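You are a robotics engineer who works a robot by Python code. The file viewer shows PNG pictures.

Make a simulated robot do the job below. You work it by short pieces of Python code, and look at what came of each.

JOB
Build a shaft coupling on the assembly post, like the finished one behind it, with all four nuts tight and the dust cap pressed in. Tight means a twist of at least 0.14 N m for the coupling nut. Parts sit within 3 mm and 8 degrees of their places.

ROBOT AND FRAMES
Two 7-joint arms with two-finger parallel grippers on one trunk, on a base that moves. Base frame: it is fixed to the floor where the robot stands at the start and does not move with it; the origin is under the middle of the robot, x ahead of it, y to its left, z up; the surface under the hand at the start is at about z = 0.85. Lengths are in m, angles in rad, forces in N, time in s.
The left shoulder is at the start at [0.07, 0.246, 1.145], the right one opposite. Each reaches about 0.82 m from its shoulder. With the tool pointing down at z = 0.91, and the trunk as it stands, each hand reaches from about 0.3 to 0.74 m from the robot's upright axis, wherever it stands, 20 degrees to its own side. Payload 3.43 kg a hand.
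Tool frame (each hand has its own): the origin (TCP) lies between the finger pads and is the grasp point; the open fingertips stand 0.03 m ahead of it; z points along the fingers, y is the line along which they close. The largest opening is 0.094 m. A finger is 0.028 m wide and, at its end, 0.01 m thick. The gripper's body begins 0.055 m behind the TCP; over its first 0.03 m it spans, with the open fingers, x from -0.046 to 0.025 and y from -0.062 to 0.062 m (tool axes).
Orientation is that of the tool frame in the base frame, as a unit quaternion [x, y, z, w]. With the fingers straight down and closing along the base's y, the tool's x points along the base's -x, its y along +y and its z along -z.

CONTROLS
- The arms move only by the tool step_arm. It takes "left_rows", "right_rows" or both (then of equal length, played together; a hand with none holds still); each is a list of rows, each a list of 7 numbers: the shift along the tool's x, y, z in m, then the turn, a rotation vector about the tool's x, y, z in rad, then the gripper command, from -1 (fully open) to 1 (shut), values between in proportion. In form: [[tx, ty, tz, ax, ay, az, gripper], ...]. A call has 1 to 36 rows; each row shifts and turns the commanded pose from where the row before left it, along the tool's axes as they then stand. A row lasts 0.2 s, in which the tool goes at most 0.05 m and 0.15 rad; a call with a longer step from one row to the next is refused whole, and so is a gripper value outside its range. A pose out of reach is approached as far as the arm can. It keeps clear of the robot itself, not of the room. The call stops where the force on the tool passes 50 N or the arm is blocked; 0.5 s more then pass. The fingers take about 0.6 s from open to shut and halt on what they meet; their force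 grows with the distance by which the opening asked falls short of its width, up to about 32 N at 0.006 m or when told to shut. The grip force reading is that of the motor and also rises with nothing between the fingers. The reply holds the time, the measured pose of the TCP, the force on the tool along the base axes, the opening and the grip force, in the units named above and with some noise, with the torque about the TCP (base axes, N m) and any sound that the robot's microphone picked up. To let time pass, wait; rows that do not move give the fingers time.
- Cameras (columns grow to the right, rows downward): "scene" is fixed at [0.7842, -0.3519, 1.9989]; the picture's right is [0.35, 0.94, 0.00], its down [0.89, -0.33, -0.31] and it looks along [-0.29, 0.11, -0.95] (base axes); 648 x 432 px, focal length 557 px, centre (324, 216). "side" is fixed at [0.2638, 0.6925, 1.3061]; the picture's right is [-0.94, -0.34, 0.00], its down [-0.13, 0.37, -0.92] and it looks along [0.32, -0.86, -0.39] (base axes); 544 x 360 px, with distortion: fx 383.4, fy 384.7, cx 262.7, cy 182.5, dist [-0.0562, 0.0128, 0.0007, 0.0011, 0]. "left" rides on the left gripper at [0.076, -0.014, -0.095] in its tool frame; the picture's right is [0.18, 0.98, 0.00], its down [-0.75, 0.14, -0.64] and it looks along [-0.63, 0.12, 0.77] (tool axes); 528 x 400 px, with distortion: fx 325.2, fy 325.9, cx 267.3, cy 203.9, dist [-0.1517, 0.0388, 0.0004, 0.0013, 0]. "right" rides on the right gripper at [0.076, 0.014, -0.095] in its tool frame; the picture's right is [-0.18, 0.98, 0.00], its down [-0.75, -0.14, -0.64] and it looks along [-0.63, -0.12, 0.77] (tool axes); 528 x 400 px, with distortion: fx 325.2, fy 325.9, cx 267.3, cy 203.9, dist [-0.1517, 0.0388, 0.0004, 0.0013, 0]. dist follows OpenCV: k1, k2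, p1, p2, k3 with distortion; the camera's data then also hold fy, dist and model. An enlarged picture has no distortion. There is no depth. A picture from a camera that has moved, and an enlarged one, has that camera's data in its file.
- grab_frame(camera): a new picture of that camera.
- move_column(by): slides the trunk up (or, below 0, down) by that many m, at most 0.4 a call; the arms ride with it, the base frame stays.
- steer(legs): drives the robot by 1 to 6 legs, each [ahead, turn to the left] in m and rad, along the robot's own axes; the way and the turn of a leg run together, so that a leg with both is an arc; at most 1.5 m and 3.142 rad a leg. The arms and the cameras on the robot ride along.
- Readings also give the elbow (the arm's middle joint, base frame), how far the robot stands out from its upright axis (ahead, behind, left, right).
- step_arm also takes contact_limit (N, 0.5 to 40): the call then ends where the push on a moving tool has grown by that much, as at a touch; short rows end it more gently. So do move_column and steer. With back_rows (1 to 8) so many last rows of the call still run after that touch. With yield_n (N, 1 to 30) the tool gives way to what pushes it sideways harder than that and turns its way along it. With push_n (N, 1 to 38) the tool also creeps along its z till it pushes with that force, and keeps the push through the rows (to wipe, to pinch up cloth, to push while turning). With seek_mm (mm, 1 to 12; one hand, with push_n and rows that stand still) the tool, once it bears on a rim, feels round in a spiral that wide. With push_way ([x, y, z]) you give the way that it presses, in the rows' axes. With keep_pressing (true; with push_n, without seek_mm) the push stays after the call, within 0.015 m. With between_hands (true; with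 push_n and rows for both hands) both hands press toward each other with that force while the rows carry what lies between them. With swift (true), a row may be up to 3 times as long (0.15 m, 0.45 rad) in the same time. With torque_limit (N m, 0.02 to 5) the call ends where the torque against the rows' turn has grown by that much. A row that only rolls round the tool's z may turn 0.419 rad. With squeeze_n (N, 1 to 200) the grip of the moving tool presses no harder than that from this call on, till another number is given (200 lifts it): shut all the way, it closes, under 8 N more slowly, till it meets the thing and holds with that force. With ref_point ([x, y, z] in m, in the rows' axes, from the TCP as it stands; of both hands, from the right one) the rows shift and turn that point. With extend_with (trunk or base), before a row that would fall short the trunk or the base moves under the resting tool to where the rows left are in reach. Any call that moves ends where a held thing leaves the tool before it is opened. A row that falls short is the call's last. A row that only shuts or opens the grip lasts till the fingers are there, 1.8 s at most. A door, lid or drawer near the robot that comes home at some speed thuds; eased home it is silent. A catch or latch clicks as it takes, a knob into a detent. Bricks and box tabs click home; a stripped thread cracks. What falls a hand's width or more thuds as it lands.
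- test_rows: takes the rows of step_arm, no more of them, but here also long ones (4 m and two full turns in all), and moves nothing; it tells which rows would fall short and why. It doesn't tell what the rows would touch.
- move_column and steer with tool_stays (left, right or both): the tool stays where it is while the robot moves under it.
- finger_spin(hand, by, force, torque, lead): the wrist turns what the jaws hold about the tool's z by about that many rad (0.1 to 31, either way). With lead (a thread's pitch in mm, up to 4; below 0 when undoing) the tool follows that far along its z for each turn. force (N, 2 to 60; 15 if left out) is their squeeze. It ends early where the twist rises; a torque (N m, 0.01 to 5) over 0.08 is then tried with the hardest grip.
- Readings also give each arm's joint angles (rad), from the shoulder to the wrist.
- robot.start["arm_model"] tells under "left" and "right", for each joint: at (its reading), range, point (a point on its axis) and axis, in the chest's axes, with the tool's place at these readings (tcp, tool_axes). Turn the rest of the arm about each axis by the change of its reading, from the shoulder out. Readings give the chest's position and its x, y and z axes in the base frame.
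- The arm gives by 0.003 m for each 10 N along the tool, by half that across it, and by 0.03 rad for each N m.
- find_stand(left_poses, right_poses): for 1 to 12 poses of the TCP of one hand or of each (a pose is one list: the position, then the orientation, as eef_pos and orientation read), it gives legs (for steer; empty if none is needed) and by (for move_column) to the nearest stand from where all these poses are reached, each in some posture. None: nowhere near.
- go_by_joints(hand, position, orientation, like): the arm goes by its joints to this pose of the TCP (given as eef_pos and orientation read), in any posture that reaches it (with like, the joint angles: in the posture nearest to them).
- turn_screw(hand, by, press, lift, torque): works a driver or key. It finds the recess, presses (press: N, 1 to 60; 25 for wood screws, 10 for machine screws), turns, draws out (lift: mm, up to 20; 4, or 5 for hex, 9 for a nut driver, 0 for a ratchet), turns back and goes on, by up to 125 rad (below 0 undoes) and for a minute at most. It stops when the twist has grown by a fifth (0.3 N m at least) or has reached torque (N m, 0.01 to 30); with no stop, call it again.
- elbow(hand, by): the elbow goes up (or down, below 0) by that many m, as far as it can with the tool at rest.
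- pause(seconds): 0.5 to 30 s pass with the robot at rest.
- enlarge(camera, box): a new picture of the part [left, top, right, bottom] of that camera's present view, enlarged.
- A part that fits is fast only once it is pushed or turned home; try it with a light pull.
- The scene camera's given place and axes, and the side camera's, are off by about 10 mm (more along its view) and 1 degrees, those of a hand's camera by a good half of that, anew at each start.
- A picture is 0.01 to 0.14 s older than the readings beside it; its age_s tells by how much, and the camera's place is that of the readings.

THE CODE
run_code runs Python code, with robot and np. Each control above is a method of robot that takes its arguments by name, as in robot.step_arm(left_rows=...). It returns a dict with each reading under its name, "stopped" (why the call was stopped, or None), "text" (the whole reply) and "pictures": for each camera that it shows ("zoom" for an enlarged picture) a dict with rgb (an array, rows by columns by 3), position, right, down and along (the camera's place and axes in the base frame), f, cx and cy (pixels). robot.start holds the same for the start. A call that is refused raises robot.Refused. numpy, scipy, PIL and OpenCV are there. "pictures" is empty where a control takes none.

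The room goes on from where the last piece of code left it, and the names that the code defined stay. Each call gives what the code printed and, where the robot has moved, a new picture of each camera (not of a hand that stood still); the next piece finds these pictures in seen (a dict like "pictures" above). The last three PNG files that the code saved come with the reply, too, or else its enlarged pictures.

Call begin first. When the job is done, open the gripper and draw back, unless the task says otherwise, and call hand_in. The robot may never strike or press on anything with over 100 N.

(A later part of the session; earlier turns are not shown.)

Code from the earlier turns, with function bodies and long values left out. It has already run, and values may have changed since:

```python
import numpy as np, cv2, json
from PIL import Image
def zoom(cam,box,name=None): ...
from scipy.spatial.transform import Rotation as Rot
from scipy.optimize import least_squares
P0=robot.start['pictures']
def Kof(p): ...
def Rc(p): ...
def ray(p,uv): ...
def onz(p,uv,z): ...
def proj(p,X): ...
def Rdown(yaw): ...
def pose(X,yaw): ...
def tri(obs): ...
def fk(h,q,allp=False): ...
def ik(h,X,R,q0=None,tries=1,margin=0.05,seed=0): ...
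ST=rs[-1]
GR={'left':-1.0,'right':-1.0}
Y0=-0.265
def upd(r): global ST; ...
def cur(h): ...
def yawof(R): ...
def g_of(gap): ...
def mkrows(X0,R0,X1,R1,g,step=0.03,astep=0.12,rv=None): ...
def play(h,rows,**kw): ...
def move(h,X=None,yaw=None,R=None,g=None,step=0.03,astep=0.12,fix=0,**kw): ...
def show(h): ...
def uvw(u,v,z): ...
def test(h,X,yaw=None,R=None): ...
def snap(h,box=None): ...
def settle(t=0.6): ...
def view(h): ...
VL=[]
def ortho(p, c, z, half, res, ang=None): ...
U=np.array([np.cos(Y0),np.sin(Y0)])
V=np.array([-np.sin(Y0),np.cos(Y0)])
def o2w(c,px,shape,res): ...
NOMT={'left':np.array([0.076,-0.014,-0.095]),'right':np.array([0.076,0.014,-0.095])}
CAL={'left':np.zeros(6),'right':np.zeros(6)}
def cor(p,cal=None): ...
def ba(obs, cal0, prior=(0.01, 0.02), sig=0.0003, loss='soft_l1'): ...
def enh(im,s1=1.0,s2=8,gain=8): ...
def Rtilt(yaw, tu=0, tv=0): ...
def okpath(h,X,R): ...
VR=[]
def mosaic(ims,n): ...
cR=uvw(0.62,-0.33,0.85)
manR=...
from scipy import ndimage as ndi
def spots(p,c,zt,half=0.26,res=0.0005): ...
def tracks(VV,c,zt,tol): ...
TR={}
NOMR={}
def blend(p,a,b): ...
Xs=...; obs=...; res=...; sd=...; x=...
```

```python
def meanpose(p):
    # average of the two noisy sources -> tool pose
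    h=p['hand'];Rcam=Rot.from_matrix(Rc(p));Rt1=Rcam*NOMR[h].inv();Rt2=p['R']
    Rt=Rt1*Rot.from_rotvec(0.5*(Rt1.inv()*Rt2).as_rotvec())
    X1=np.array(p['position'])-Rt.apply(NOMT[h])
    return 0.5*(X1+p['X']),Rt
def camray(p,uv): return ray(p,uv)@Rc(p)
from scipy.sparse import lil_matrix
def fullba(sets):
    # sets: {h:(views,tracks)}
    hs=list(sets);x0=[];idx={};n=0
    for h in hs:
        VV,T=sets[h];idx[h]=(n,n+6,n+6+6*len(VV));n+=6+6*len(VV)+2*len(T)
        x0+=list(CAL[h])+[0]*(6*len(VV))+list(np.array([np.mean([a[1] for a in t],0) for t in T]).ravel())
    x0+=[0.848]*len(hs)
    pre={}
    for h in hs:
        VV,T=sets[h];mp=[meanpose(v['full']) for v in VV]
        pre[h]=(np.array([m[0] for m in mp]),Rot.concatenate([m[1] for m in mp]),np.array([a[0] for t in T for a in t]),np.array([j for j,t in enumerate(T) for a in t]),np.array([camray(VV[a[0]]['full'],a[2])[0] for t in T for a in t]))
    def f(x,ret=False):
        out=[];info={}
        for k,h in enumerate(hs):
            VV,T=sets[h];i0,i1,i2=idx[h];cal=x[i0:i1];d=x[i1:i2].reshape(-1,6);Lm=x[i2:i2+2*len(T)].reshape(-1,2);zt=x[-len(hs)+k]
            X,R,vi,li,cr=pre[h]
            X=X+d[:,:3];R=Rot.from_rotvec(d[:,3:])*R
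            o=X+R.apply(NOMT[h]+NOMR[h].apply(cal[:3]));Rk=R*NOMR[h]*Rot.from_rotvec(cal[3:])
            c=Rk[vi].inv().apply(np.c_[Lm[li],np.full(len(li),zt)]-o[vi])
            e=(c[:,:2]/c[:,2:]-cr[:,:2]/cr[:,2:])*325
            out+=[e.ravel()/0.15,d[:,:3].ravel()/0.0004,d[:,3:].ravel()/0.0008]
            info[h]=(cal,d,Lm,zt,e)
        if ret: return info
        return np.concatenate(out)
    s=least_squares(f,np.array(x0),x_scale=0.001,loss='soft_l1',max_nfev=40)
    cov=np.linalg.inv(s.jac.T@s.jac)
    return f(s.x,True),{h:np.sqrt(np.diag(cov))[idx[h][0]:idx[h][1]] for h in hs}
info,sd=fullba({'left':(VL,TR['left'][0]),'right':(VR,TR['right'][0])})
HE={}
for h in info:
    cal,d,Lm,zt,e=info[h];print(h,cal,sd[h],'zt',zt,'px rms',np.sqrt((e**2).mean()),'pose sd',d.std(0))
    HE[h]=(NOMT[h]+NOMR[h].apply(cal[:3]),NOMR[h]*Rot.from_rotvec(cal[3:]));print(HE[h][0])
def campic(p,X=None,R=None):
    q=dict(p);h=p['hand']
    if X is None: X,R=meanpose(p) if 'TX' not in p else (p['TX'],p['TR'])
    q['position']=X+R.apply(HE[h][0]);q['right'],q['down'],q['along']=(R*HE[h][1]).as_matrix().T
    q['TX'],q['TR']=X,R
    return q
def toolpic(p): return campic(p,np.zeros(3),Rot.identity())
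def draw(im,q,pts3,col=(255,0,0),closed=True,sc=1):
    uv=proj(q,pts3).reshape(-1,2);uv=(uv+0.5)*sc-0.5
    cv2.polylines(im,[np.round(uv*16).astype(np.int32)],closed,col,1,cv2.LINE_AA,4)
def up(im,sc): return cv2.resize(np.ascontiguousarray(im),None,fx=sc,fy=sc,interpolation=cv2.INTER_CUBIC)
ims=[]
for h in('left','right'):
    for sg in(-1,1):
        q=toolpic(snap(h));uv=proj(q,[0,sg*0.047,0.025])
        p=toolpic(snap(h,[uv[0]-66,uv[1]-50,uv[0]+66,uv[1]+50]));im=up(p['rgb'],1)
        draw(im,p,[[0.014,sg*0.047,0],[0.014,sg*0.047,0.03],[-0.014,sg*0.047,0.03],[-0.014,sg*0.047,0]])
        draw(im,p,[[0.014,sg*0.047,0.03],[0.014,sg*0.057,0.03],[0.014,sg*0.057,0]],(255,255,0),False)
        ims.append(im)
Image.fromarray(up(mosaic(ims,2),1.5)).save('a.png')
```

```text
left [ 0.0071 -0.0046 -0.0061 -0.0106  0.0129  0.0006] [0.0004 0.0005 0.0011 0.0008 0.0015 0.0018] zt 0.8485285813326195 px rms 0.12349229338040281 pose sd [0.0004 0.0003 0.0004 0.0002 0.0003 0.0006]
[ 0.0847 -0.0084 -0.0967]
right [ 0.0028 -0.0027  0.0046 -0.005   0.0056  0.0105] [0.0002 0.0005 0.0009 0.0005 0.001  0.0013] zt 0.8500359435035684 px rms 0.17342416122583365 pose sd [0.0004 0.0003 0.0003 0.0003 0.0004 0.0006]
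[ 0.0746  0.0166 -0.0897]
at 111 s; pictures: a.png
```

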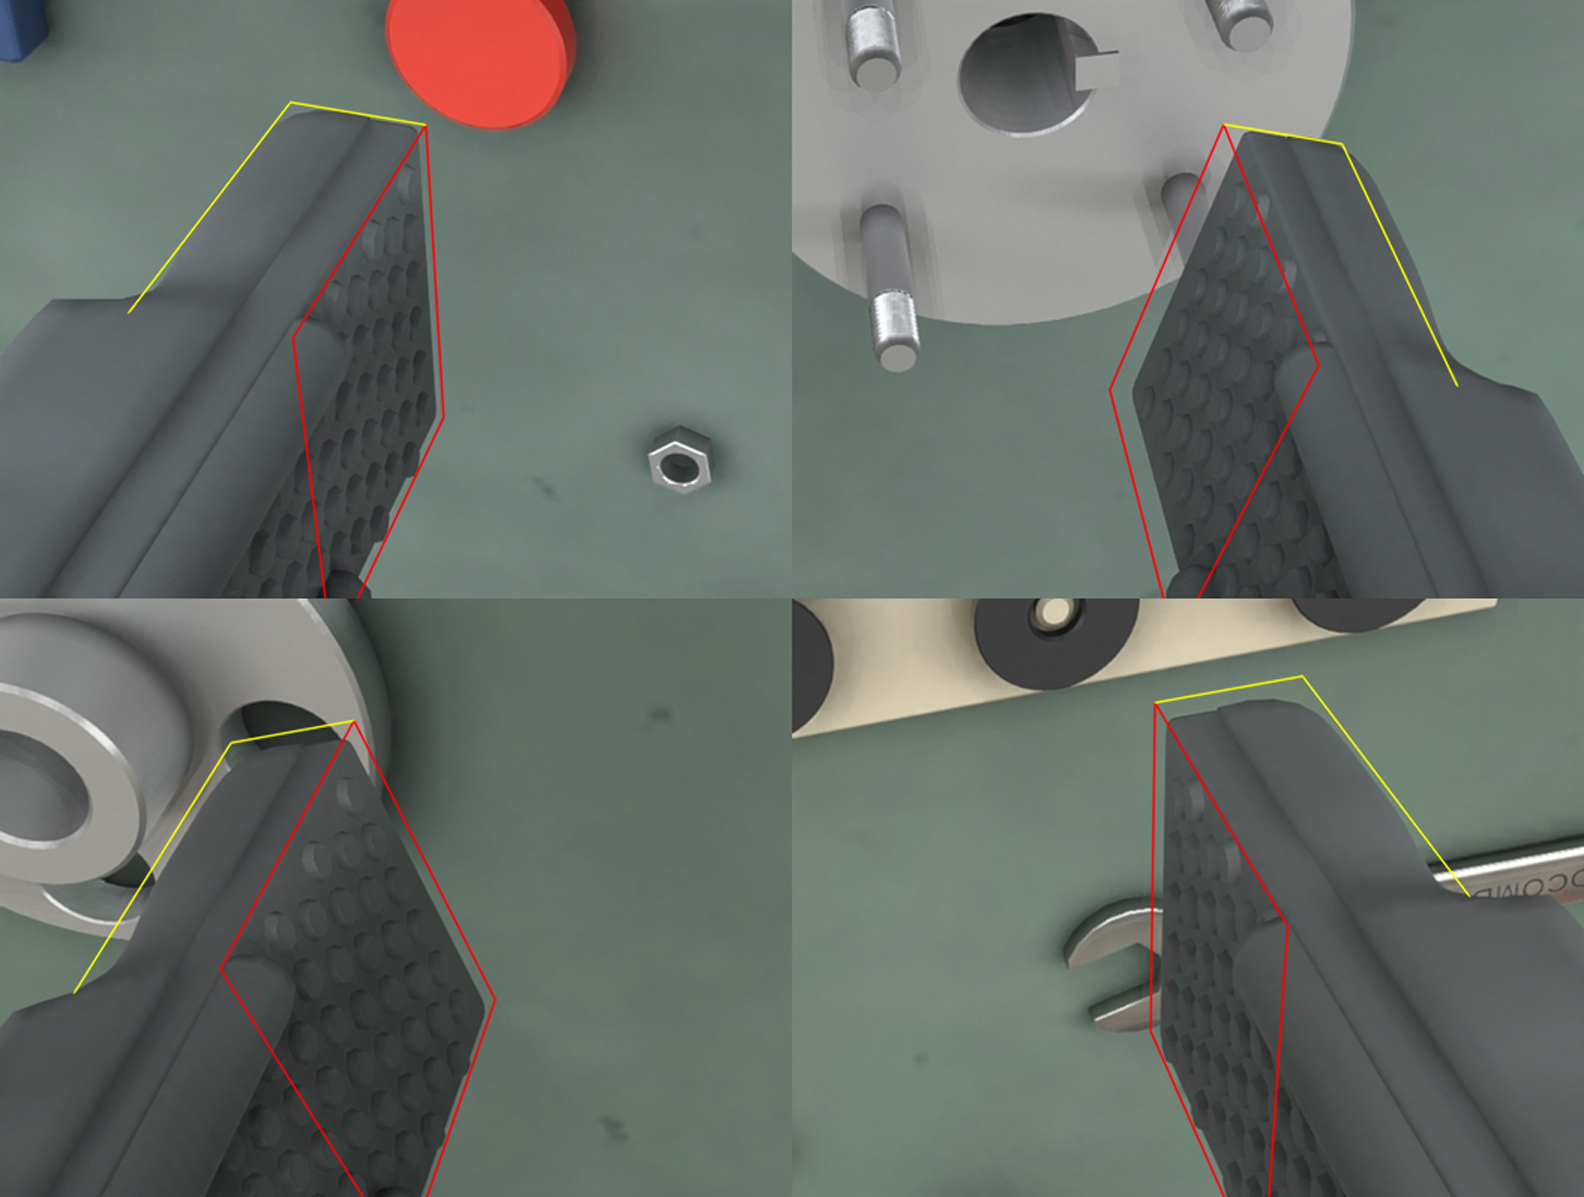

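```python
def look(h,X,half,mn=88):
    # enlarged picture centred on world point X, covering +-half metres
    X0,R0=cur(h);f=dict(P0[h]);f['hand']=h
    q=campic(f,X0,R0);uv=proj(q,X);d=(np.array(X)-q['position'])@q['along']
    hh=max(mn*200/528,325*half/d);hw=hh*528/400
    hh=min(hh,200);hw=min(hw,264)
    cx=np.clip(uv[0],hw,528-hw);cy=np.clip(uv[1],hh,400-hh)
    p=snap(h,[cx-hw,cy-hh,cx+hw,cy+hh]);p['q']=list(ST[h+'_joint angles'])
    return campic(p)
def aimpose(T,yaw,z,back=0.0,side=0.0):
    return np.r_[np.array(T[:2])+Rdown(yaw).apply([back,side,0])[:2],z]
H1=np.array([0.643,0.114,0.885]);POST=np.array([0.506,-0.191,0.92])
HV=[];HV2=[]
for dy in(0,0.8,-0.8,-1.6,-2.5):
    move('left',aimpose(H1,Y0+dy,1.0,0.02),Y0+dy);settle()
    HV.append(look('left',H1+[0,0,0.01],0.062));HV2.append(look('left',H1,0.02))
move('left',aimpose(H1,Y0-1.6,1.06,0.02),Y0-1.6)
PV=[]
for dy in(-1.6,-0.8,0,0.6):
    X=aimpose(POST,Y0+dy,1.04,0.02)
    if not okpath('left',X,Rdown(Y0+dy)): continue
    move('left',X,Y0+dy);settle();PV.append(look('left',POST,0.05));show('left')
Image.fromarray(mosaic([p['rgb'] for p in HV],3)).save('a.png')
Image.fromarray(mosaic([p['rgb'] for p in HV2],3)).save('b.png')
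Image.fromarray(mosaic([p['rgb'] for p in PV],2)).save('c.png')
```

```text
left X [ 0.5111 -0.1726  1.0403] yaw -1.869 zax [-0.0004 -0.0028 -1.    ] F [0.5, 0.5, -1.1] T [0.05, -0.03, 0.01] gap 0.094 gf 0.0 q [2.32, 0.475, 1.133, 2.063, -0.56, -1.489, 0.187] chestz 1.145
left X [ 0.4974 -0.1722  1.0397] yaw -1.057 zax [ 0.0013  0.0062 -1.    ] F [-0.3, 0.0, -0.1] T [-0.04, 0.02, 0.0] gap 0.094 gf 0.0 q [2.51, 0.374, 0.988, 2.096, -0.456, -1.312, 0.862] chestz 1.1455
left X [ 0.4878 -0.1865  1.0406] yaw -0.273 zax [ 0.0003  0.002  -1.    ] F [-0.3, -0.4, -0.2] T [0.01, 0.01, 0.03] gap 0.094 gf 0.1 q [2.683, 0.202, 0.871, 2.075, -0.262, -1.155, 1.452] chestz 1.1453
left X [ 0.4858 -0.1975  1.0385] yaw 0.34 zax [ 0.  0. -1.] F [-0.6, 0.1, -0.4] T [-0.07, 0.0, 0.01] gap 0.094 gf 0.0 q [2.8, 0.052, 0.785, 2.047, -0.065, -1.068, 1.874] chestz 1.1453
at 139 s; pictures: scene, left, side, a.png, b.png, c.png
```

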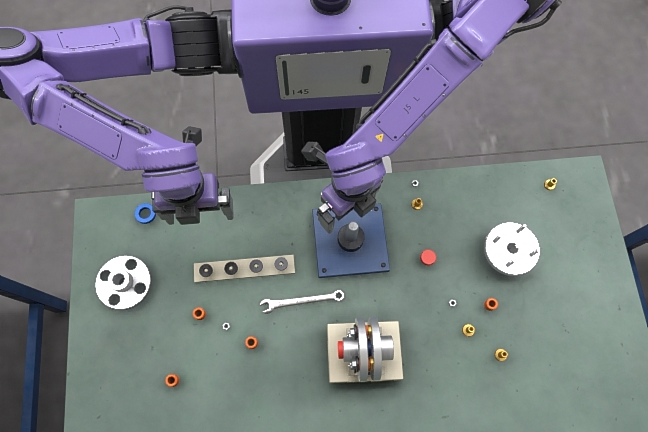

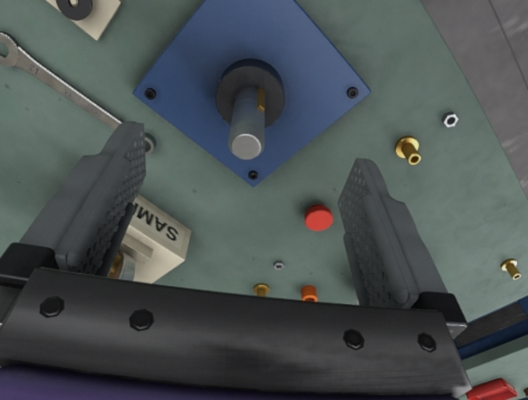

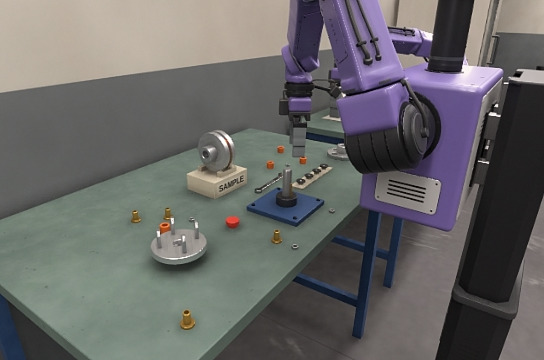

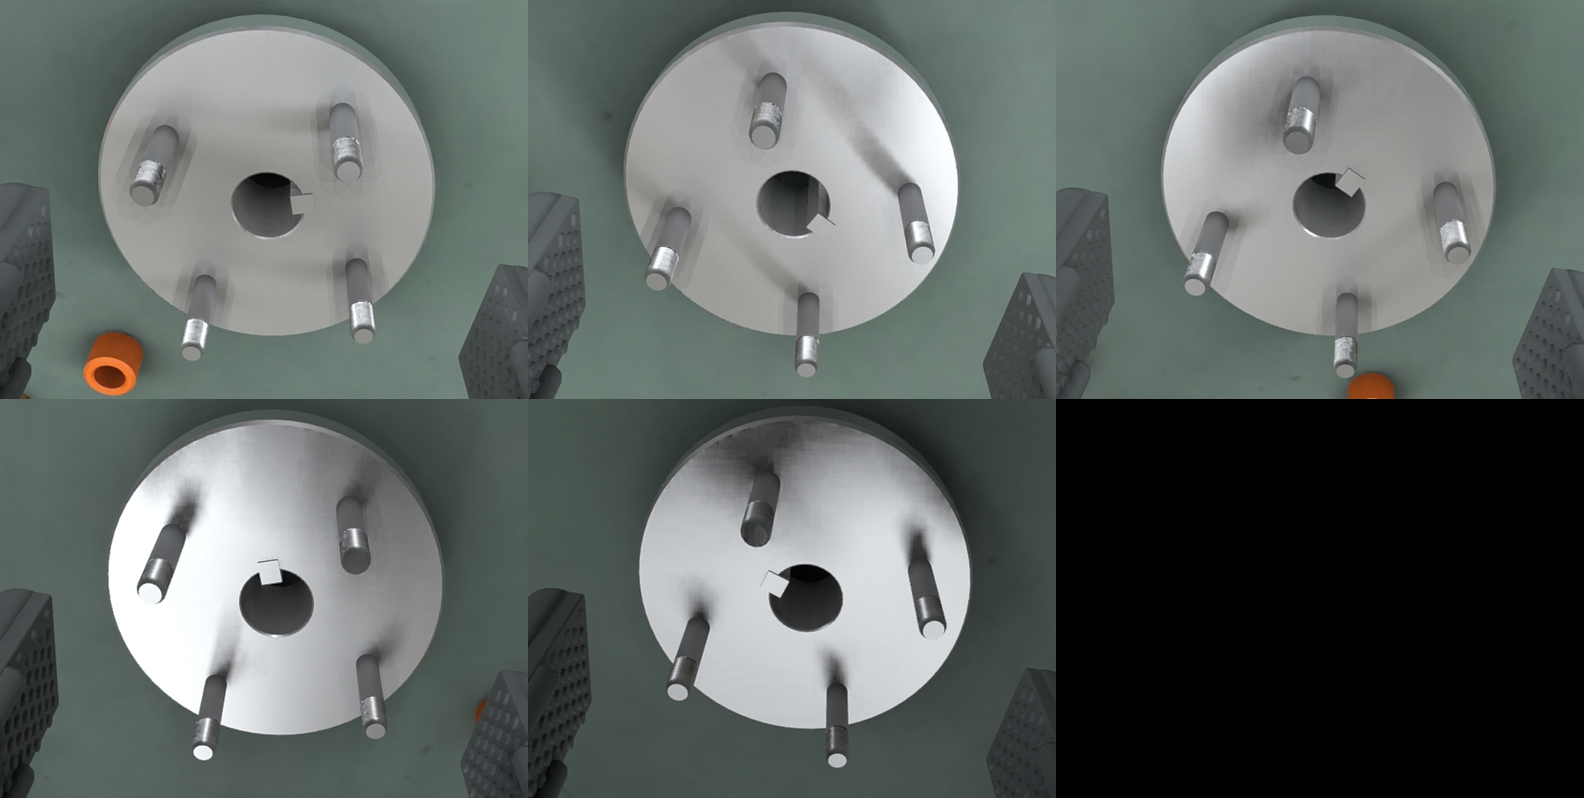

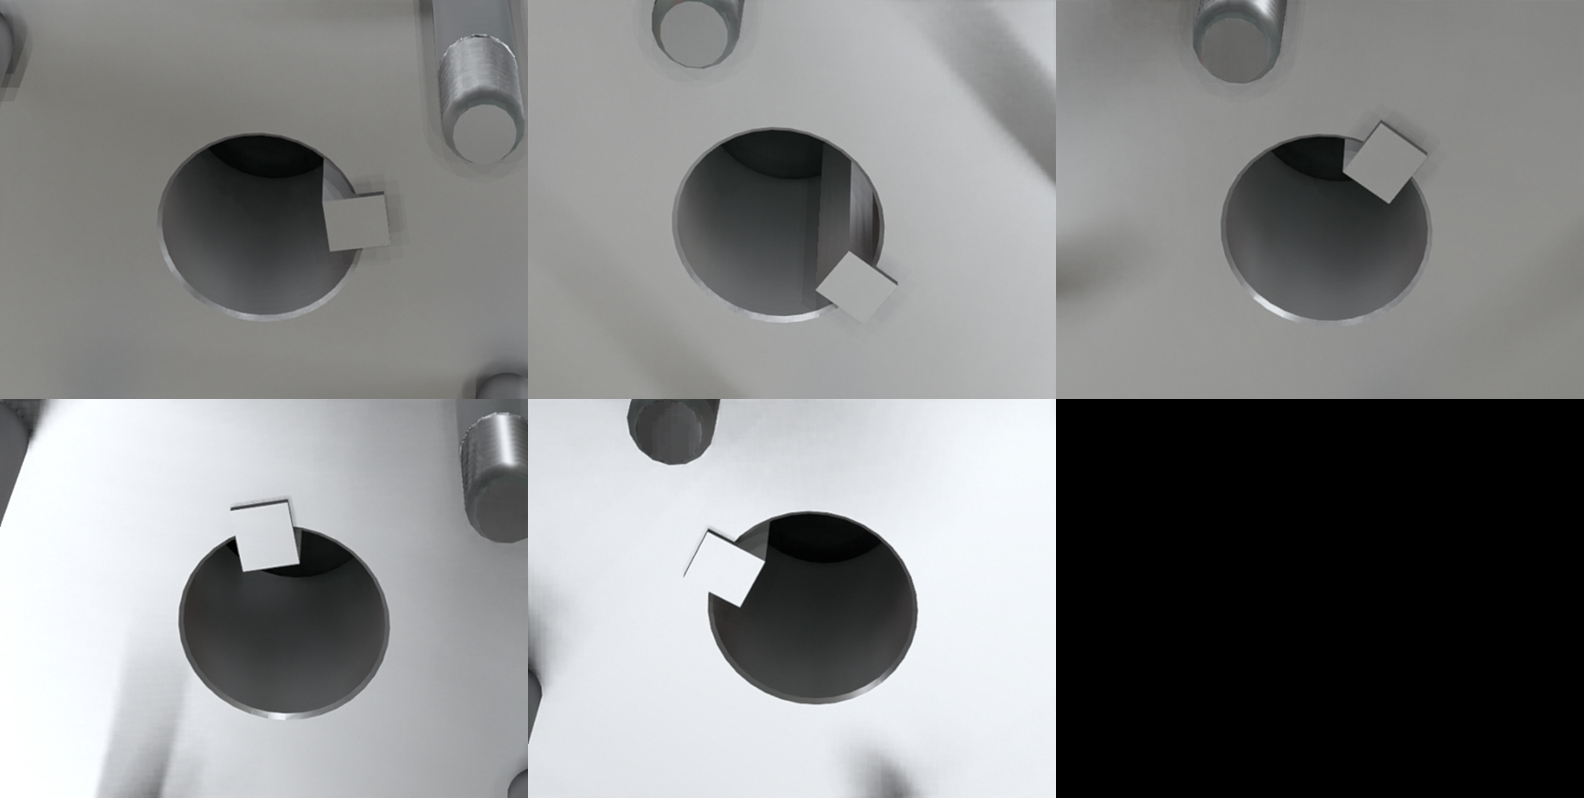

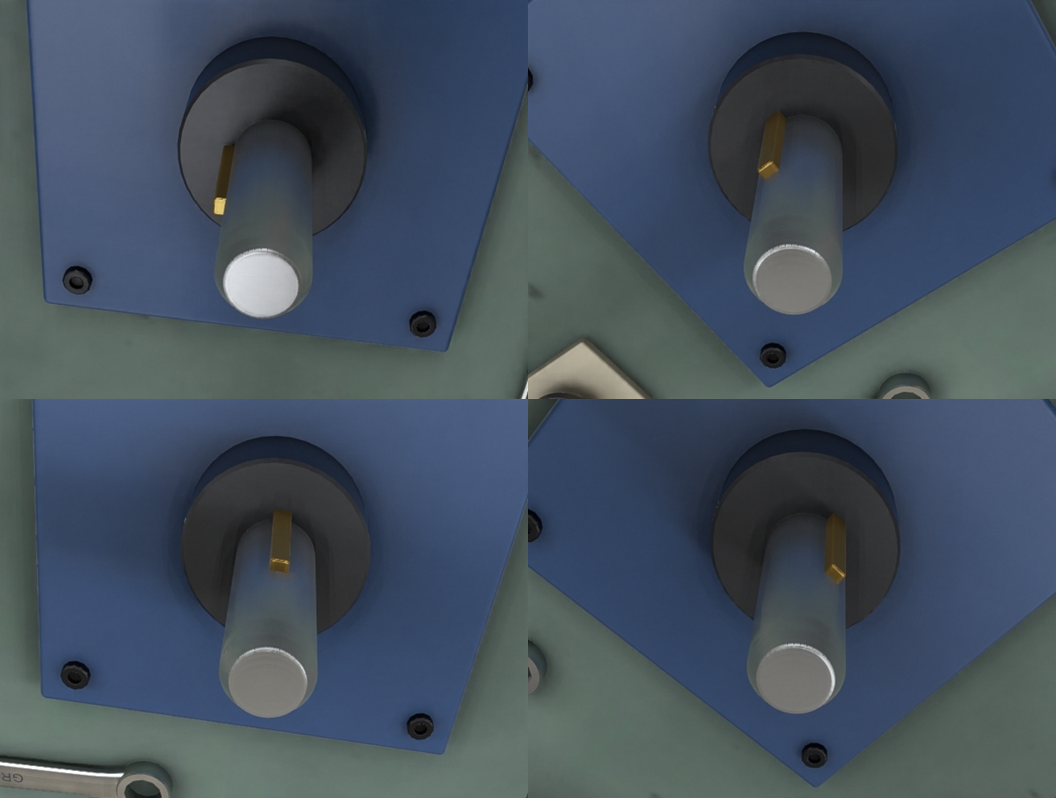

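```python
def bil(im,uv):
    return np.stack([ndi.map_coordinates(im[...,k],[uv[...,1],uv[...,0]],order=1,cval=np.nan) for k in range(3)],-1)
def edges(q,C,r,w,n=72,pol=0,arc=None,sm=0.8,ex=np.array([1.,0,0]),ey=np.array([0,1.,0]),chan=None):
    # returns image points of strongest radial edge near circle; pol=+1: brighter outside, -1 darker outside
    im=cv2.GaussianBlur(q['rgb'].astype(np.float32),(0,0),sm)
    th=np.linspace(0,2*np.pi,n,endpoint=False) if arc is None else np.linspace(arc[0],arc[1],n)
    rr=np.linspace(r-w,r+w,61)
    D=np.cos(th)[:,None]*ex+np.sin(th)[:,None]*ey
    X=np.array(C)+rr[None,:,None]*D[:,None,:]
    uv=proj(q,X.reshape(-1,3)).reshape(n,-1,2);v=bil(im,uv)
    g=np.gradient(v,axis=1)
    if chan is not None: s=(g@np.array(chan,float))*(pol if pol else 1);s=s if pol else np.abs(s)
    else: s=np.linalg.norm(g,axis=2) if pol==0 else pol*g.mean(2)
    s=np.nan_to_num(s);out=[];st=[]
    for i in range(n):
        j=np.argmax(s[i])
        if j<1 or j>59 or s[i,j]<=0: continue
        a,b,c=s[i,j-1:j+2];o=0.5*(a-c)/(a-2*b+c-1e-9)
        out.append(proj(q,np.array(C)+(rr[j]+o*(rr[1]-rr[0]))*D[i]));st.append(b)
    return np.array(out).reshape(-1,2),np.array(st)
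def circ2(P,r=None,tol=0.00012,it=200):
    rng=np.random.default_rng(0);best=None
    for _ in range(it):
        s=P[rng.choice(len(P),3,replace=False)]
        A=np.c_[2*s,np.ones(3)]
        try: x=np.linalg.solve(A-np.r_[2*P.mean(0),0],((s-P.mean(0))**2).sum(1))
        except Exception: continue
        c=x[:2]+P.mean(0);rr=np.sqrt(max(x[2]+x[:2]@x[:2],1e-12))
        if r is not None and abs(rr-r)>0.15*r+0.0003: continue
        e=np.abs(np.linalg.norm(P-c,axis=1)-rr);sc=np.exp(-(e/tol)**2).sum()
        if best is None or sc>best[0]: best=(sc,c,rr)
    if best is None: return P.mean(0),0,np.zeros(len(P),bool)
    c,rr=best[1:]
    for _ in range(2):
        m=np.abs(np.linalg.norm(P-c,axis=1)-rr)<2*tol
        s=least_squares(lambda x:(np.linalg.norm(P[m]-x[:2],axis=1)-x[2])*1000,np.r_[c,rr],x_scale=0.001);c,rr=s.x[:2],s.x[2]
    return c,rr,m
def fitc(q,C,r,w,pol=0,iters=2,arc=None,tol=0.00012,chan=None):
    C=np.array(C,float);r0=r
    for k in range(iters):
        uv,st=edges(q,C,r,w if k==0 else max(w/2.5,0.0005),pol=pol,arc=arc,chan=chan)
        if len(uv)<8: return C,0,0,uv
        P=onz(q,uv,C[2])[:,:2];c,r,m=circ2(P,r0,tol);C[:2]=c
        if r==0: return C,0,0,uv
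    return C,r,m.sum()/72,uv[m]
def fit3(qs,C,r,w,pol=0,minq=0.4,verbose=True,**kw):
    fs=[fitc(q,C,r,w,pol,**kw) for q in qs]
    ok=[(q,f) for q,f in zip(qs,fs) if f[2]>=minq]
    X,res=tri([(q,proj(q,f[0])) for q,f in ok])
    rad=[f[1]*(q['position'][2]-X[2])/(q['position'][2]-C[2]) for q,f in ok]
    if verbose: print('  X',X,'r',np.array(rad)*1000,'res',res*1000,'q',[round(f[2],2) for f in fs])
    return X,np.median(rad)
def ring(C,r,n=64): 
    t=np.linspace(0,2*np.pi,n,endpoint=False);return np.array(C)+r*np.c_[np.cos(t),np.sin(t),0*t]
# coarse by hand
offs=[(0,0),(528,0),(1056,0),(0,400),(528,400)]
def mp(i,x,y): return (x-offs[i][0],y-offs[i][1])
b0,_=tri([(HV2[i],mp(i,*xy)) for i,xy in enumerate([(262,226),(778,224),(1326,228),(284,622),(813,607)])]);print('bore',b0,_)
print('bore');bore,rb=fit3(HV2,b0,0.0128,0.0015)
print('rim');fit3(HV,bore,0.055,0.003,tol=0.0002)
s0=[tri([(HV[0],a),(HV[2],mp(2,*b)),(HV[3],mp(3,*c))]) for a,b,c in [((348,172),(1298,143),(149,592)),((363,335),(1458,254),(355,563)),((191,354),(1345,371),(375,731)),((143,196),(1195,287),(203,752))]]
studs=[]
for X,e in s0:
    print(X,e);studs.append(fit3(HV,X,0.003,0.0007)[0])
studs=np.array(studs);print(studs.mean(0),np.linalg.norm(studs[:,:2]-studs.mean(0)[:2],axis=1),np.degrees(np.arctan2(*(studs-studs.mean(0))[:,1::-1].T)))
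keyc=[onz(HV2[3],np.array([(231,510),(288,502),(299,563),(243,571)])-[0,400],bore[2]+0.0005)][0]
print('key',keyc-bore,np.degrees(np.arctan2(*(keyc.mean(0)-bore)[1::-1])))
offs=[(0,0),(528,0),(0,400),(528,400)]
p0,_=tri([(PV[i],mp(i,*xy)) for i,xy in enumerate([(261,284),(792,279),(270,682),(795,679)])]);print('posttop',p0,_)
ptop,_=fit3(PV,p0,0.0085,0.001)
c0,_=tri([(PV[i],mp(i,*xy)) for i,xy in enumerate([(272,151),(802,146),(276,548),(806,545)])]);print('collar',c0,_)
col,_=fit3(PV,c0,0.0275,0.002,minq=0.3)
k0,_=tri([(PV[i],mp(i,*xy)) for i,xy in enumerate([(220,207),(768,170),(280,565),(836,574)])]);print('keytop',k0,_,k0-ptop,np.degrees(np.arctan2(*(k0-ptop)[1::-1])))
for i,xy in enumerate([[(77,281),(423,325)],[(773,356)],[(75,676),(420,727)],[(815,756)]]):
    print([onz(PV[i],mp(i,*a),0.863)-ptop for a in xy])
```

```text
bore [0.6453 0.113  0.8881] [0.0001 0.0007 0.0005 0.0007 0.0012]
bore
  X [0.6452 0.1129 0.889 ] r [12.043  12.6823 12.0536 12.5853 12.6223] res [0.2683 0.7926 0.4716 0.5297 1.2105] q [np.float64(0.72), np.float64(0.57), np.float64(0.68), np.float64(0.96), np.float64(0.96)]
rim
  X [0.6452 0.1129 0.8892] r [55.4896 55.6898 55.5345 55.3304 55.5014] res [0.1455 0.7022 0.3873 0.6828 1.1142] q [np.float64(0.69), np.float64(0.82), np.float64(0.85), np.float64(0.81), np.float64(0.83)]
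[0.616  0.1396 0.9286] [0.0006 0.0002 0.0008]
  X [0.6159 0.1393 0.929 ] r [2.9521 3.4809 3.0496 3.0239 3.05  ] res [0.2277 0.3891 0.1157 0.5829 0.7376] q [np.float64(0.93), np.float64(0.56), np.float64(0.75), np.float64(0.85), np.float64(0.46)]
[0.6715 0.1423 0.9284] [0.0006 0.0001 0.0005]
  X [0.672  0.142  0.9281] r [2.9685 3.0281 3.7765 3.7812] res [0.4855 0.1017 1.0792 0.7381] q [np.float64(1.0), np.float64(0.35), np.float64(0.85), np.float64(0.89), np.float64(0.56)]
[0.6744 0.0865 0.9289] [0.0006 0.0002 0.0007]
  X [0.6744 0.0863 0.929 ] r [2.9504 3.6571 2.9776 2.9638 3.0492] res [0.2414 0.3604 0.1305 0.6721 0.7985] q [np.float64(0.96), np.float64(0.47), np.float64(0.93), np.float64(1.0), np.float64(0.58)]
[0.6188 0.0838 0.9285] [0.0004 0.0003 0.0006]
  X [0.6189 0.0839 0.9292] r [3.0159 3.0429 2.9954 2.9907 3.3378] res [0.3474 0.6858 0.4028 0.6017 0.4278] q [np.float64(0.82), np.float64(0.71), np.float64(0.97), np.float64(0.93), np.float64(0.42)]
[0.6453 0.1129 0.9288] [0.0395 0.0395 0.0394 0.0392] [ 137.961    47.4815  -42.3809 -132.3296]
key [[-0.0041  0.0159  0.0005]
 [ 0.0025  0.0161  0.0005]
 [ 0.0028  0.0087  0.0005]
 [-0.0038  0.0084  0.0005]] 93.00763360646366
posttop [ 0.5063 -0.1902  0.9583] [0.0006 0.0006 0.001  0.0012]
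  X [ 0.5065 -0.1904  0.9584] r [8.9261 9.213  9.2799 9.1864] res [0.3458 0.534  0.8051 1.1079] q [np.float64(0.69), np.float64(0.93), np.float64(0.93), np.float64(0.9)]
collar [ 0.5062 -0.1905  0.88  ] [0.0005 0.0006 0.0006 0.0009]
  X [ 0.5066 -0.1904  0.8848] r [27.9964 28.0061 28.1554 27.9975] res [0.4973 0.6299 0.8488 1.229 ] q [np.float64(0.62), np.float64(0.86), np.float64(0.85), np.float64(0.79)]
keytop [ 0.4941 -0.1871  0.9213] [0.0008 0.0007 0.0008 0.0014] [-0.0125  0.0032 -0.0371] 165.43702153128456
[array([-0.0771, -0.0467, -0.0954]), array([ 0.0446, -0.0788, -0.0954])]
[array([ 0.0461, -0.0772, -0.0954])]
[array([ 0.0466, -0.0768, -0.0954]), array([ 0.0786,  0.0451, -0.0954])]
[array([ 0.076 ,  0.0449, -0.0954])]
at 139 s; pictures: none, as the robot has not moved
```

```python
def grip(h,g,n=1,**kw):
    GR[h]=g
    return upd(robot.step_arm(**{h+'_rows':[[0,0,0,0,0,0,g]]*n},**kw))
def tp(h):
    # best estimate of the present tool pose (both sources)
    return meanpose(snap(h))
def down(h,dist,lim=3,step=0.002,**kw):
    n=int(np.ceil(abs(dist)/step))
    rows=[[0,0,dist/n,0,0,0,GR[h]]]*n
    for i in range(0,n,36):
        r=upd(robot.step_arm(**{h+'_rows':rows[i:i+36]},contact_limit=lim,**kw))
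        if r['stopped']: break
    return r
def extra(r): return [l for l in r['text'].split('\n') if not l.startswith(('left_','right_','time','trunk t','robot x','stands','chest'))]
move('left',[None,None,1.06]);move('left',uvw(0.53,0.17,1.04),Y0)
TOUCH={}
FV={}
for h,X in(('left',uvw(0.53,0.17,0.895)),('right',uvw(0.5,-0.37,0.895))):
    move(h,[X[0],X[1],0.98],Y0,g=1.0)
    settle();FV[h]=snap(h,[190,90,340,204])
    move(h,X,Y0)
    TOUCH[h]=[]
    for k in range(3):
        r=down(h,0.025,lim=2.5,step=0.001)
        r2=settle(1.0);Xm,_=tp(h)
        print(h,r['stopped'],extra(r),Xm,ST[h+'_eef_pos'],r2[h+'_mean force'],ST[h+'_finger_gap'])
        TOUCH[h].append(Xm[2]+0.0003*r2[h+'_mean force'][2])
        move(h,[X[0]+0.003*(k+1),None,Xm[2]+0.006])
    move(h,[None,None,1.0])
print(TOUCH)
ims=[]
for h in FV:
    p=toolpic(FV[h]);im=up(p['rgb'],1.5)
    draw(im,p,[[0.014,0,-0.02],[0.014,0,0.03],[0.014,0.01,0.03],[0.014,-0.01,0.03]],closed=False,sc=1.5);ims.append(im)
Image.fromarray(mosaic(ims,2)).save('a.png')
```

```text
left stopped in row 19 (left hand): the force on the tool changed by as much as was asked; the commanded pose now lies on the row's line, as far along as the tool got ["left joints allow a turn about the tool's z of: [4.538, -1.571]", "stopped in row 19 (left hand): the force on the tool changed by as much as was asked; the commanded pose now lies on the row's line, as far along as the tool got"] [0.5572 0.0234 0.8787] [0.5567, 0.0235, 0.8792] [-0.07, 0.17, 0.51] 0.0
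left stopped in row 8 (left hand): the force on the tool changed by as much as was asked; the commanded pose now lies on the row's line, as far along as the tool got ["left joints allow a turn about the tool's z of: [4.538, -3.491]", "stopped in row 8 (left hand): the force on the tool changed by as much as was asked; the commanded pose now lies on the row's line, as far along as the tool got"] [0.5596 0.0234 0.8792] [0.5601, 0.0233, 0.8795] [-0.23, 0.04, 0.54] 0.0
left stopped in row 10 (left hand): the force on the tool changed by as much as was asked; the commanded pose now lies on the row's line, as far along as the tool got ["left joints allow a turn about the tool's z of: [4.538, -3.491]", "stopped in row 10 (left hand): the force on the tool changed by as much as was asked; the commanded pose now lies on the row's line, as far along as the tool got"] [0.5611 0.0248 0.8791] [0.5614, 0.025, 0.879] [0.09, 0.37, 0.62] 0.0
right stopped in row 18 (right hand): the force on the tool changed by as much as was asked; the commanded pose now lies on the row's line, as far along as the tool got ["right joints allow a turn about the tool's z of: [1.571, -4.363]", "stopped in row 18 (right hand): the force on the tool changed by as much as was asked; the commanded pose now lies on the row's line, as far along as the tool got"] [ 0.3856 -0.489   0.8794] [0.3852, -0.4886, 0.8802] [-0.14, -0.1, 0.55] 0.0
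right stopped in row 8 (right hand): the force on the tool changed by as much as was asked; the commanded pose now lies on the row's line, as far along as the tool got ["right joints allow a turn about the tool's z of: [1.571, -4.363]", "stopped in row 8 (right hand): the force on the tool changed by as much as was asked; the commanded pose now lies on the row's line, as far along as the tool got"] [ 0.3889 -0.489   0.8791] [0.3889, -0.4888, 0.88] [0.12, 0.11, 0.48] 0.0
right stopped in row 7 (right hand): the force on the tool changed by as much as was asked; the commanded pose now lies on the row's line, as far along as the tool got ["right joints allow a turn about the tool's z of: [1.571, -4.363]", "stopped in row 7 (right hand): the force on the tool changed by as much as was asked; the commanded pose now lies on the row's line, as far along as the tool got"] [ 0.3921 -0.4894  0.8799] [0.3925, -0.4887, 0.8807] [-0.19, 0.11, 0.48] 0.0
{'left': [np.float64(0.8788976236916578), np.float64(0.8793326132095132), np.float64(0.8793055202939929)], 'right': [np.float64(0.8795492041319476), np.float64(0.8792612204912967), np.float64(0.8800159683794199)]}
at 178 s; pictures: scene, right, left, side, a.png
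```

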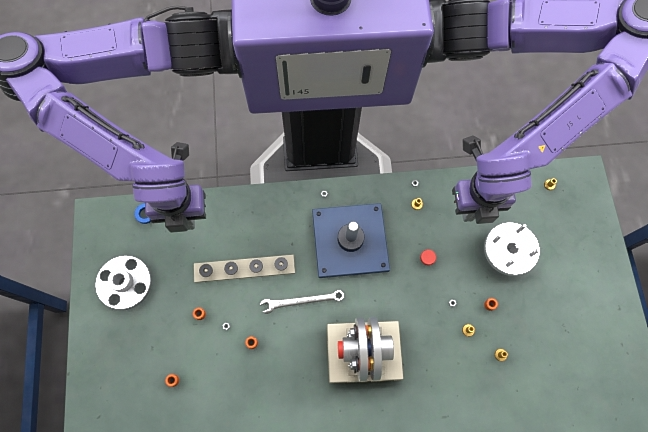

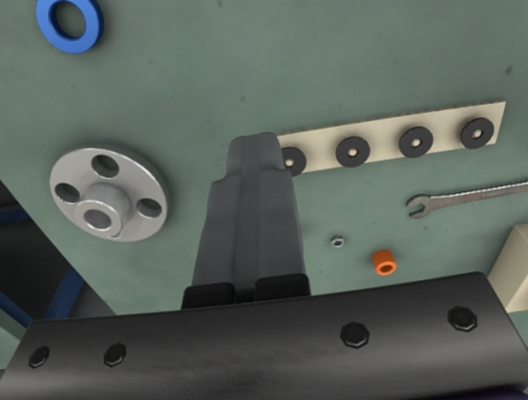

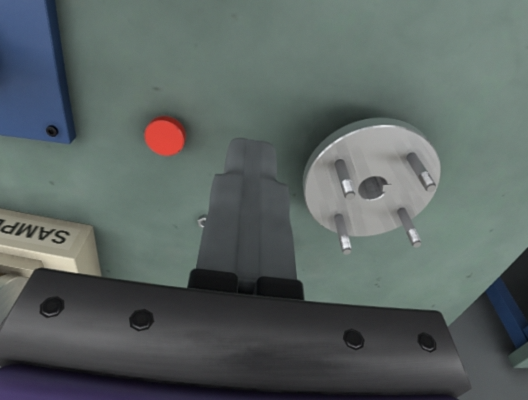

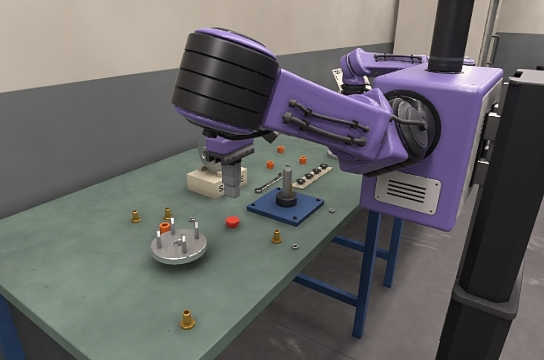

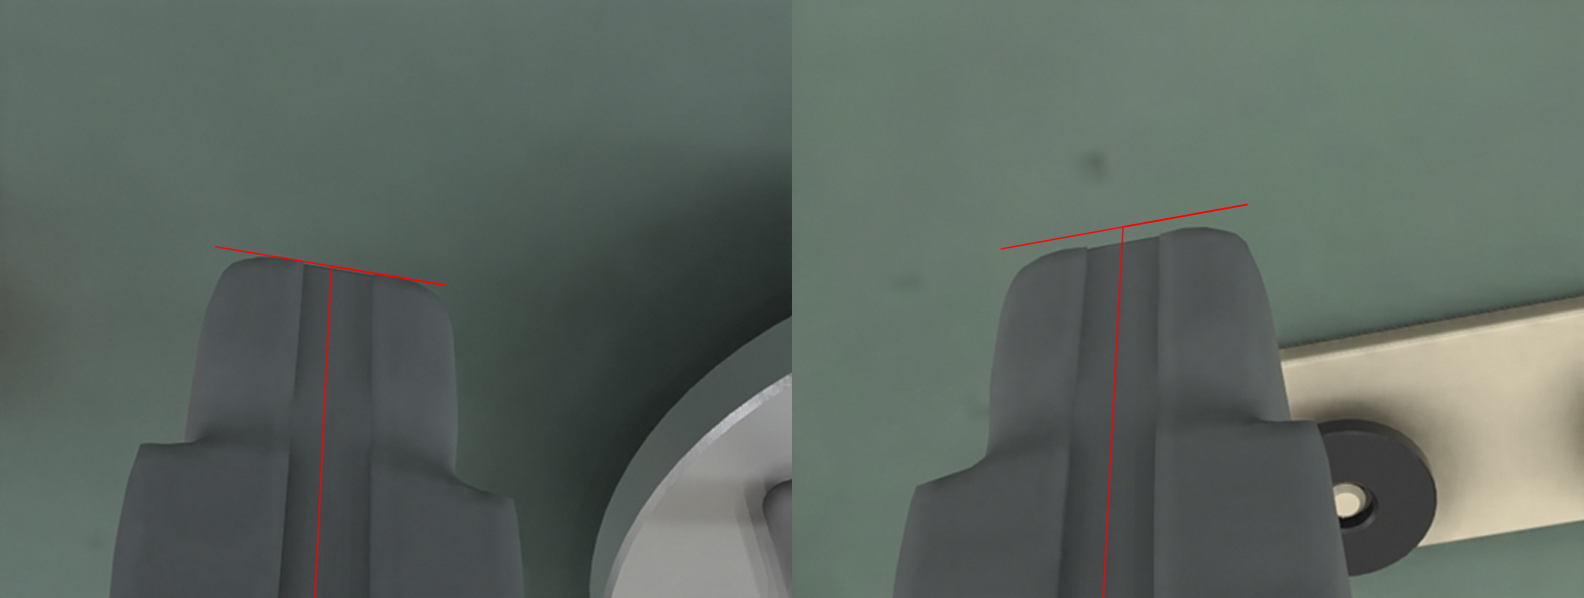

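```python
FO={};ims=[]
for h in('left','right'):
    grip(h,-1.0);settle();print(ST[h+'_finger_gap'])
    for sg in(-1,1):
        q=toolpic(snap(h));uv=proj(q,[0.002,sg*0.049,0.028])
        p=snap(h,[uv[0]-50,uv[1]-38,uv[0]+50,uv[1]+38]);FO[h,sg]=p
        g=p['rgb'].astype(float);ims.append(np.clip((g-50)*2.6,0,255).astype(np.uint8))
Image.fromarray(up(mosaic(ims,2),1.5)).save('a.png')
ims=[np.clip((FV[h]['rgb'][130:330,130:400].astype(float)-50)*2.6,0,255).astype(np.uint8) for h in FV]
Image.fromarray(up(mosaic(ims,2),3)).save('b.png')
```

```text
0.0936
0.0937
at 181 s; pictures: scene, right, left, side, a.png, b.png
```

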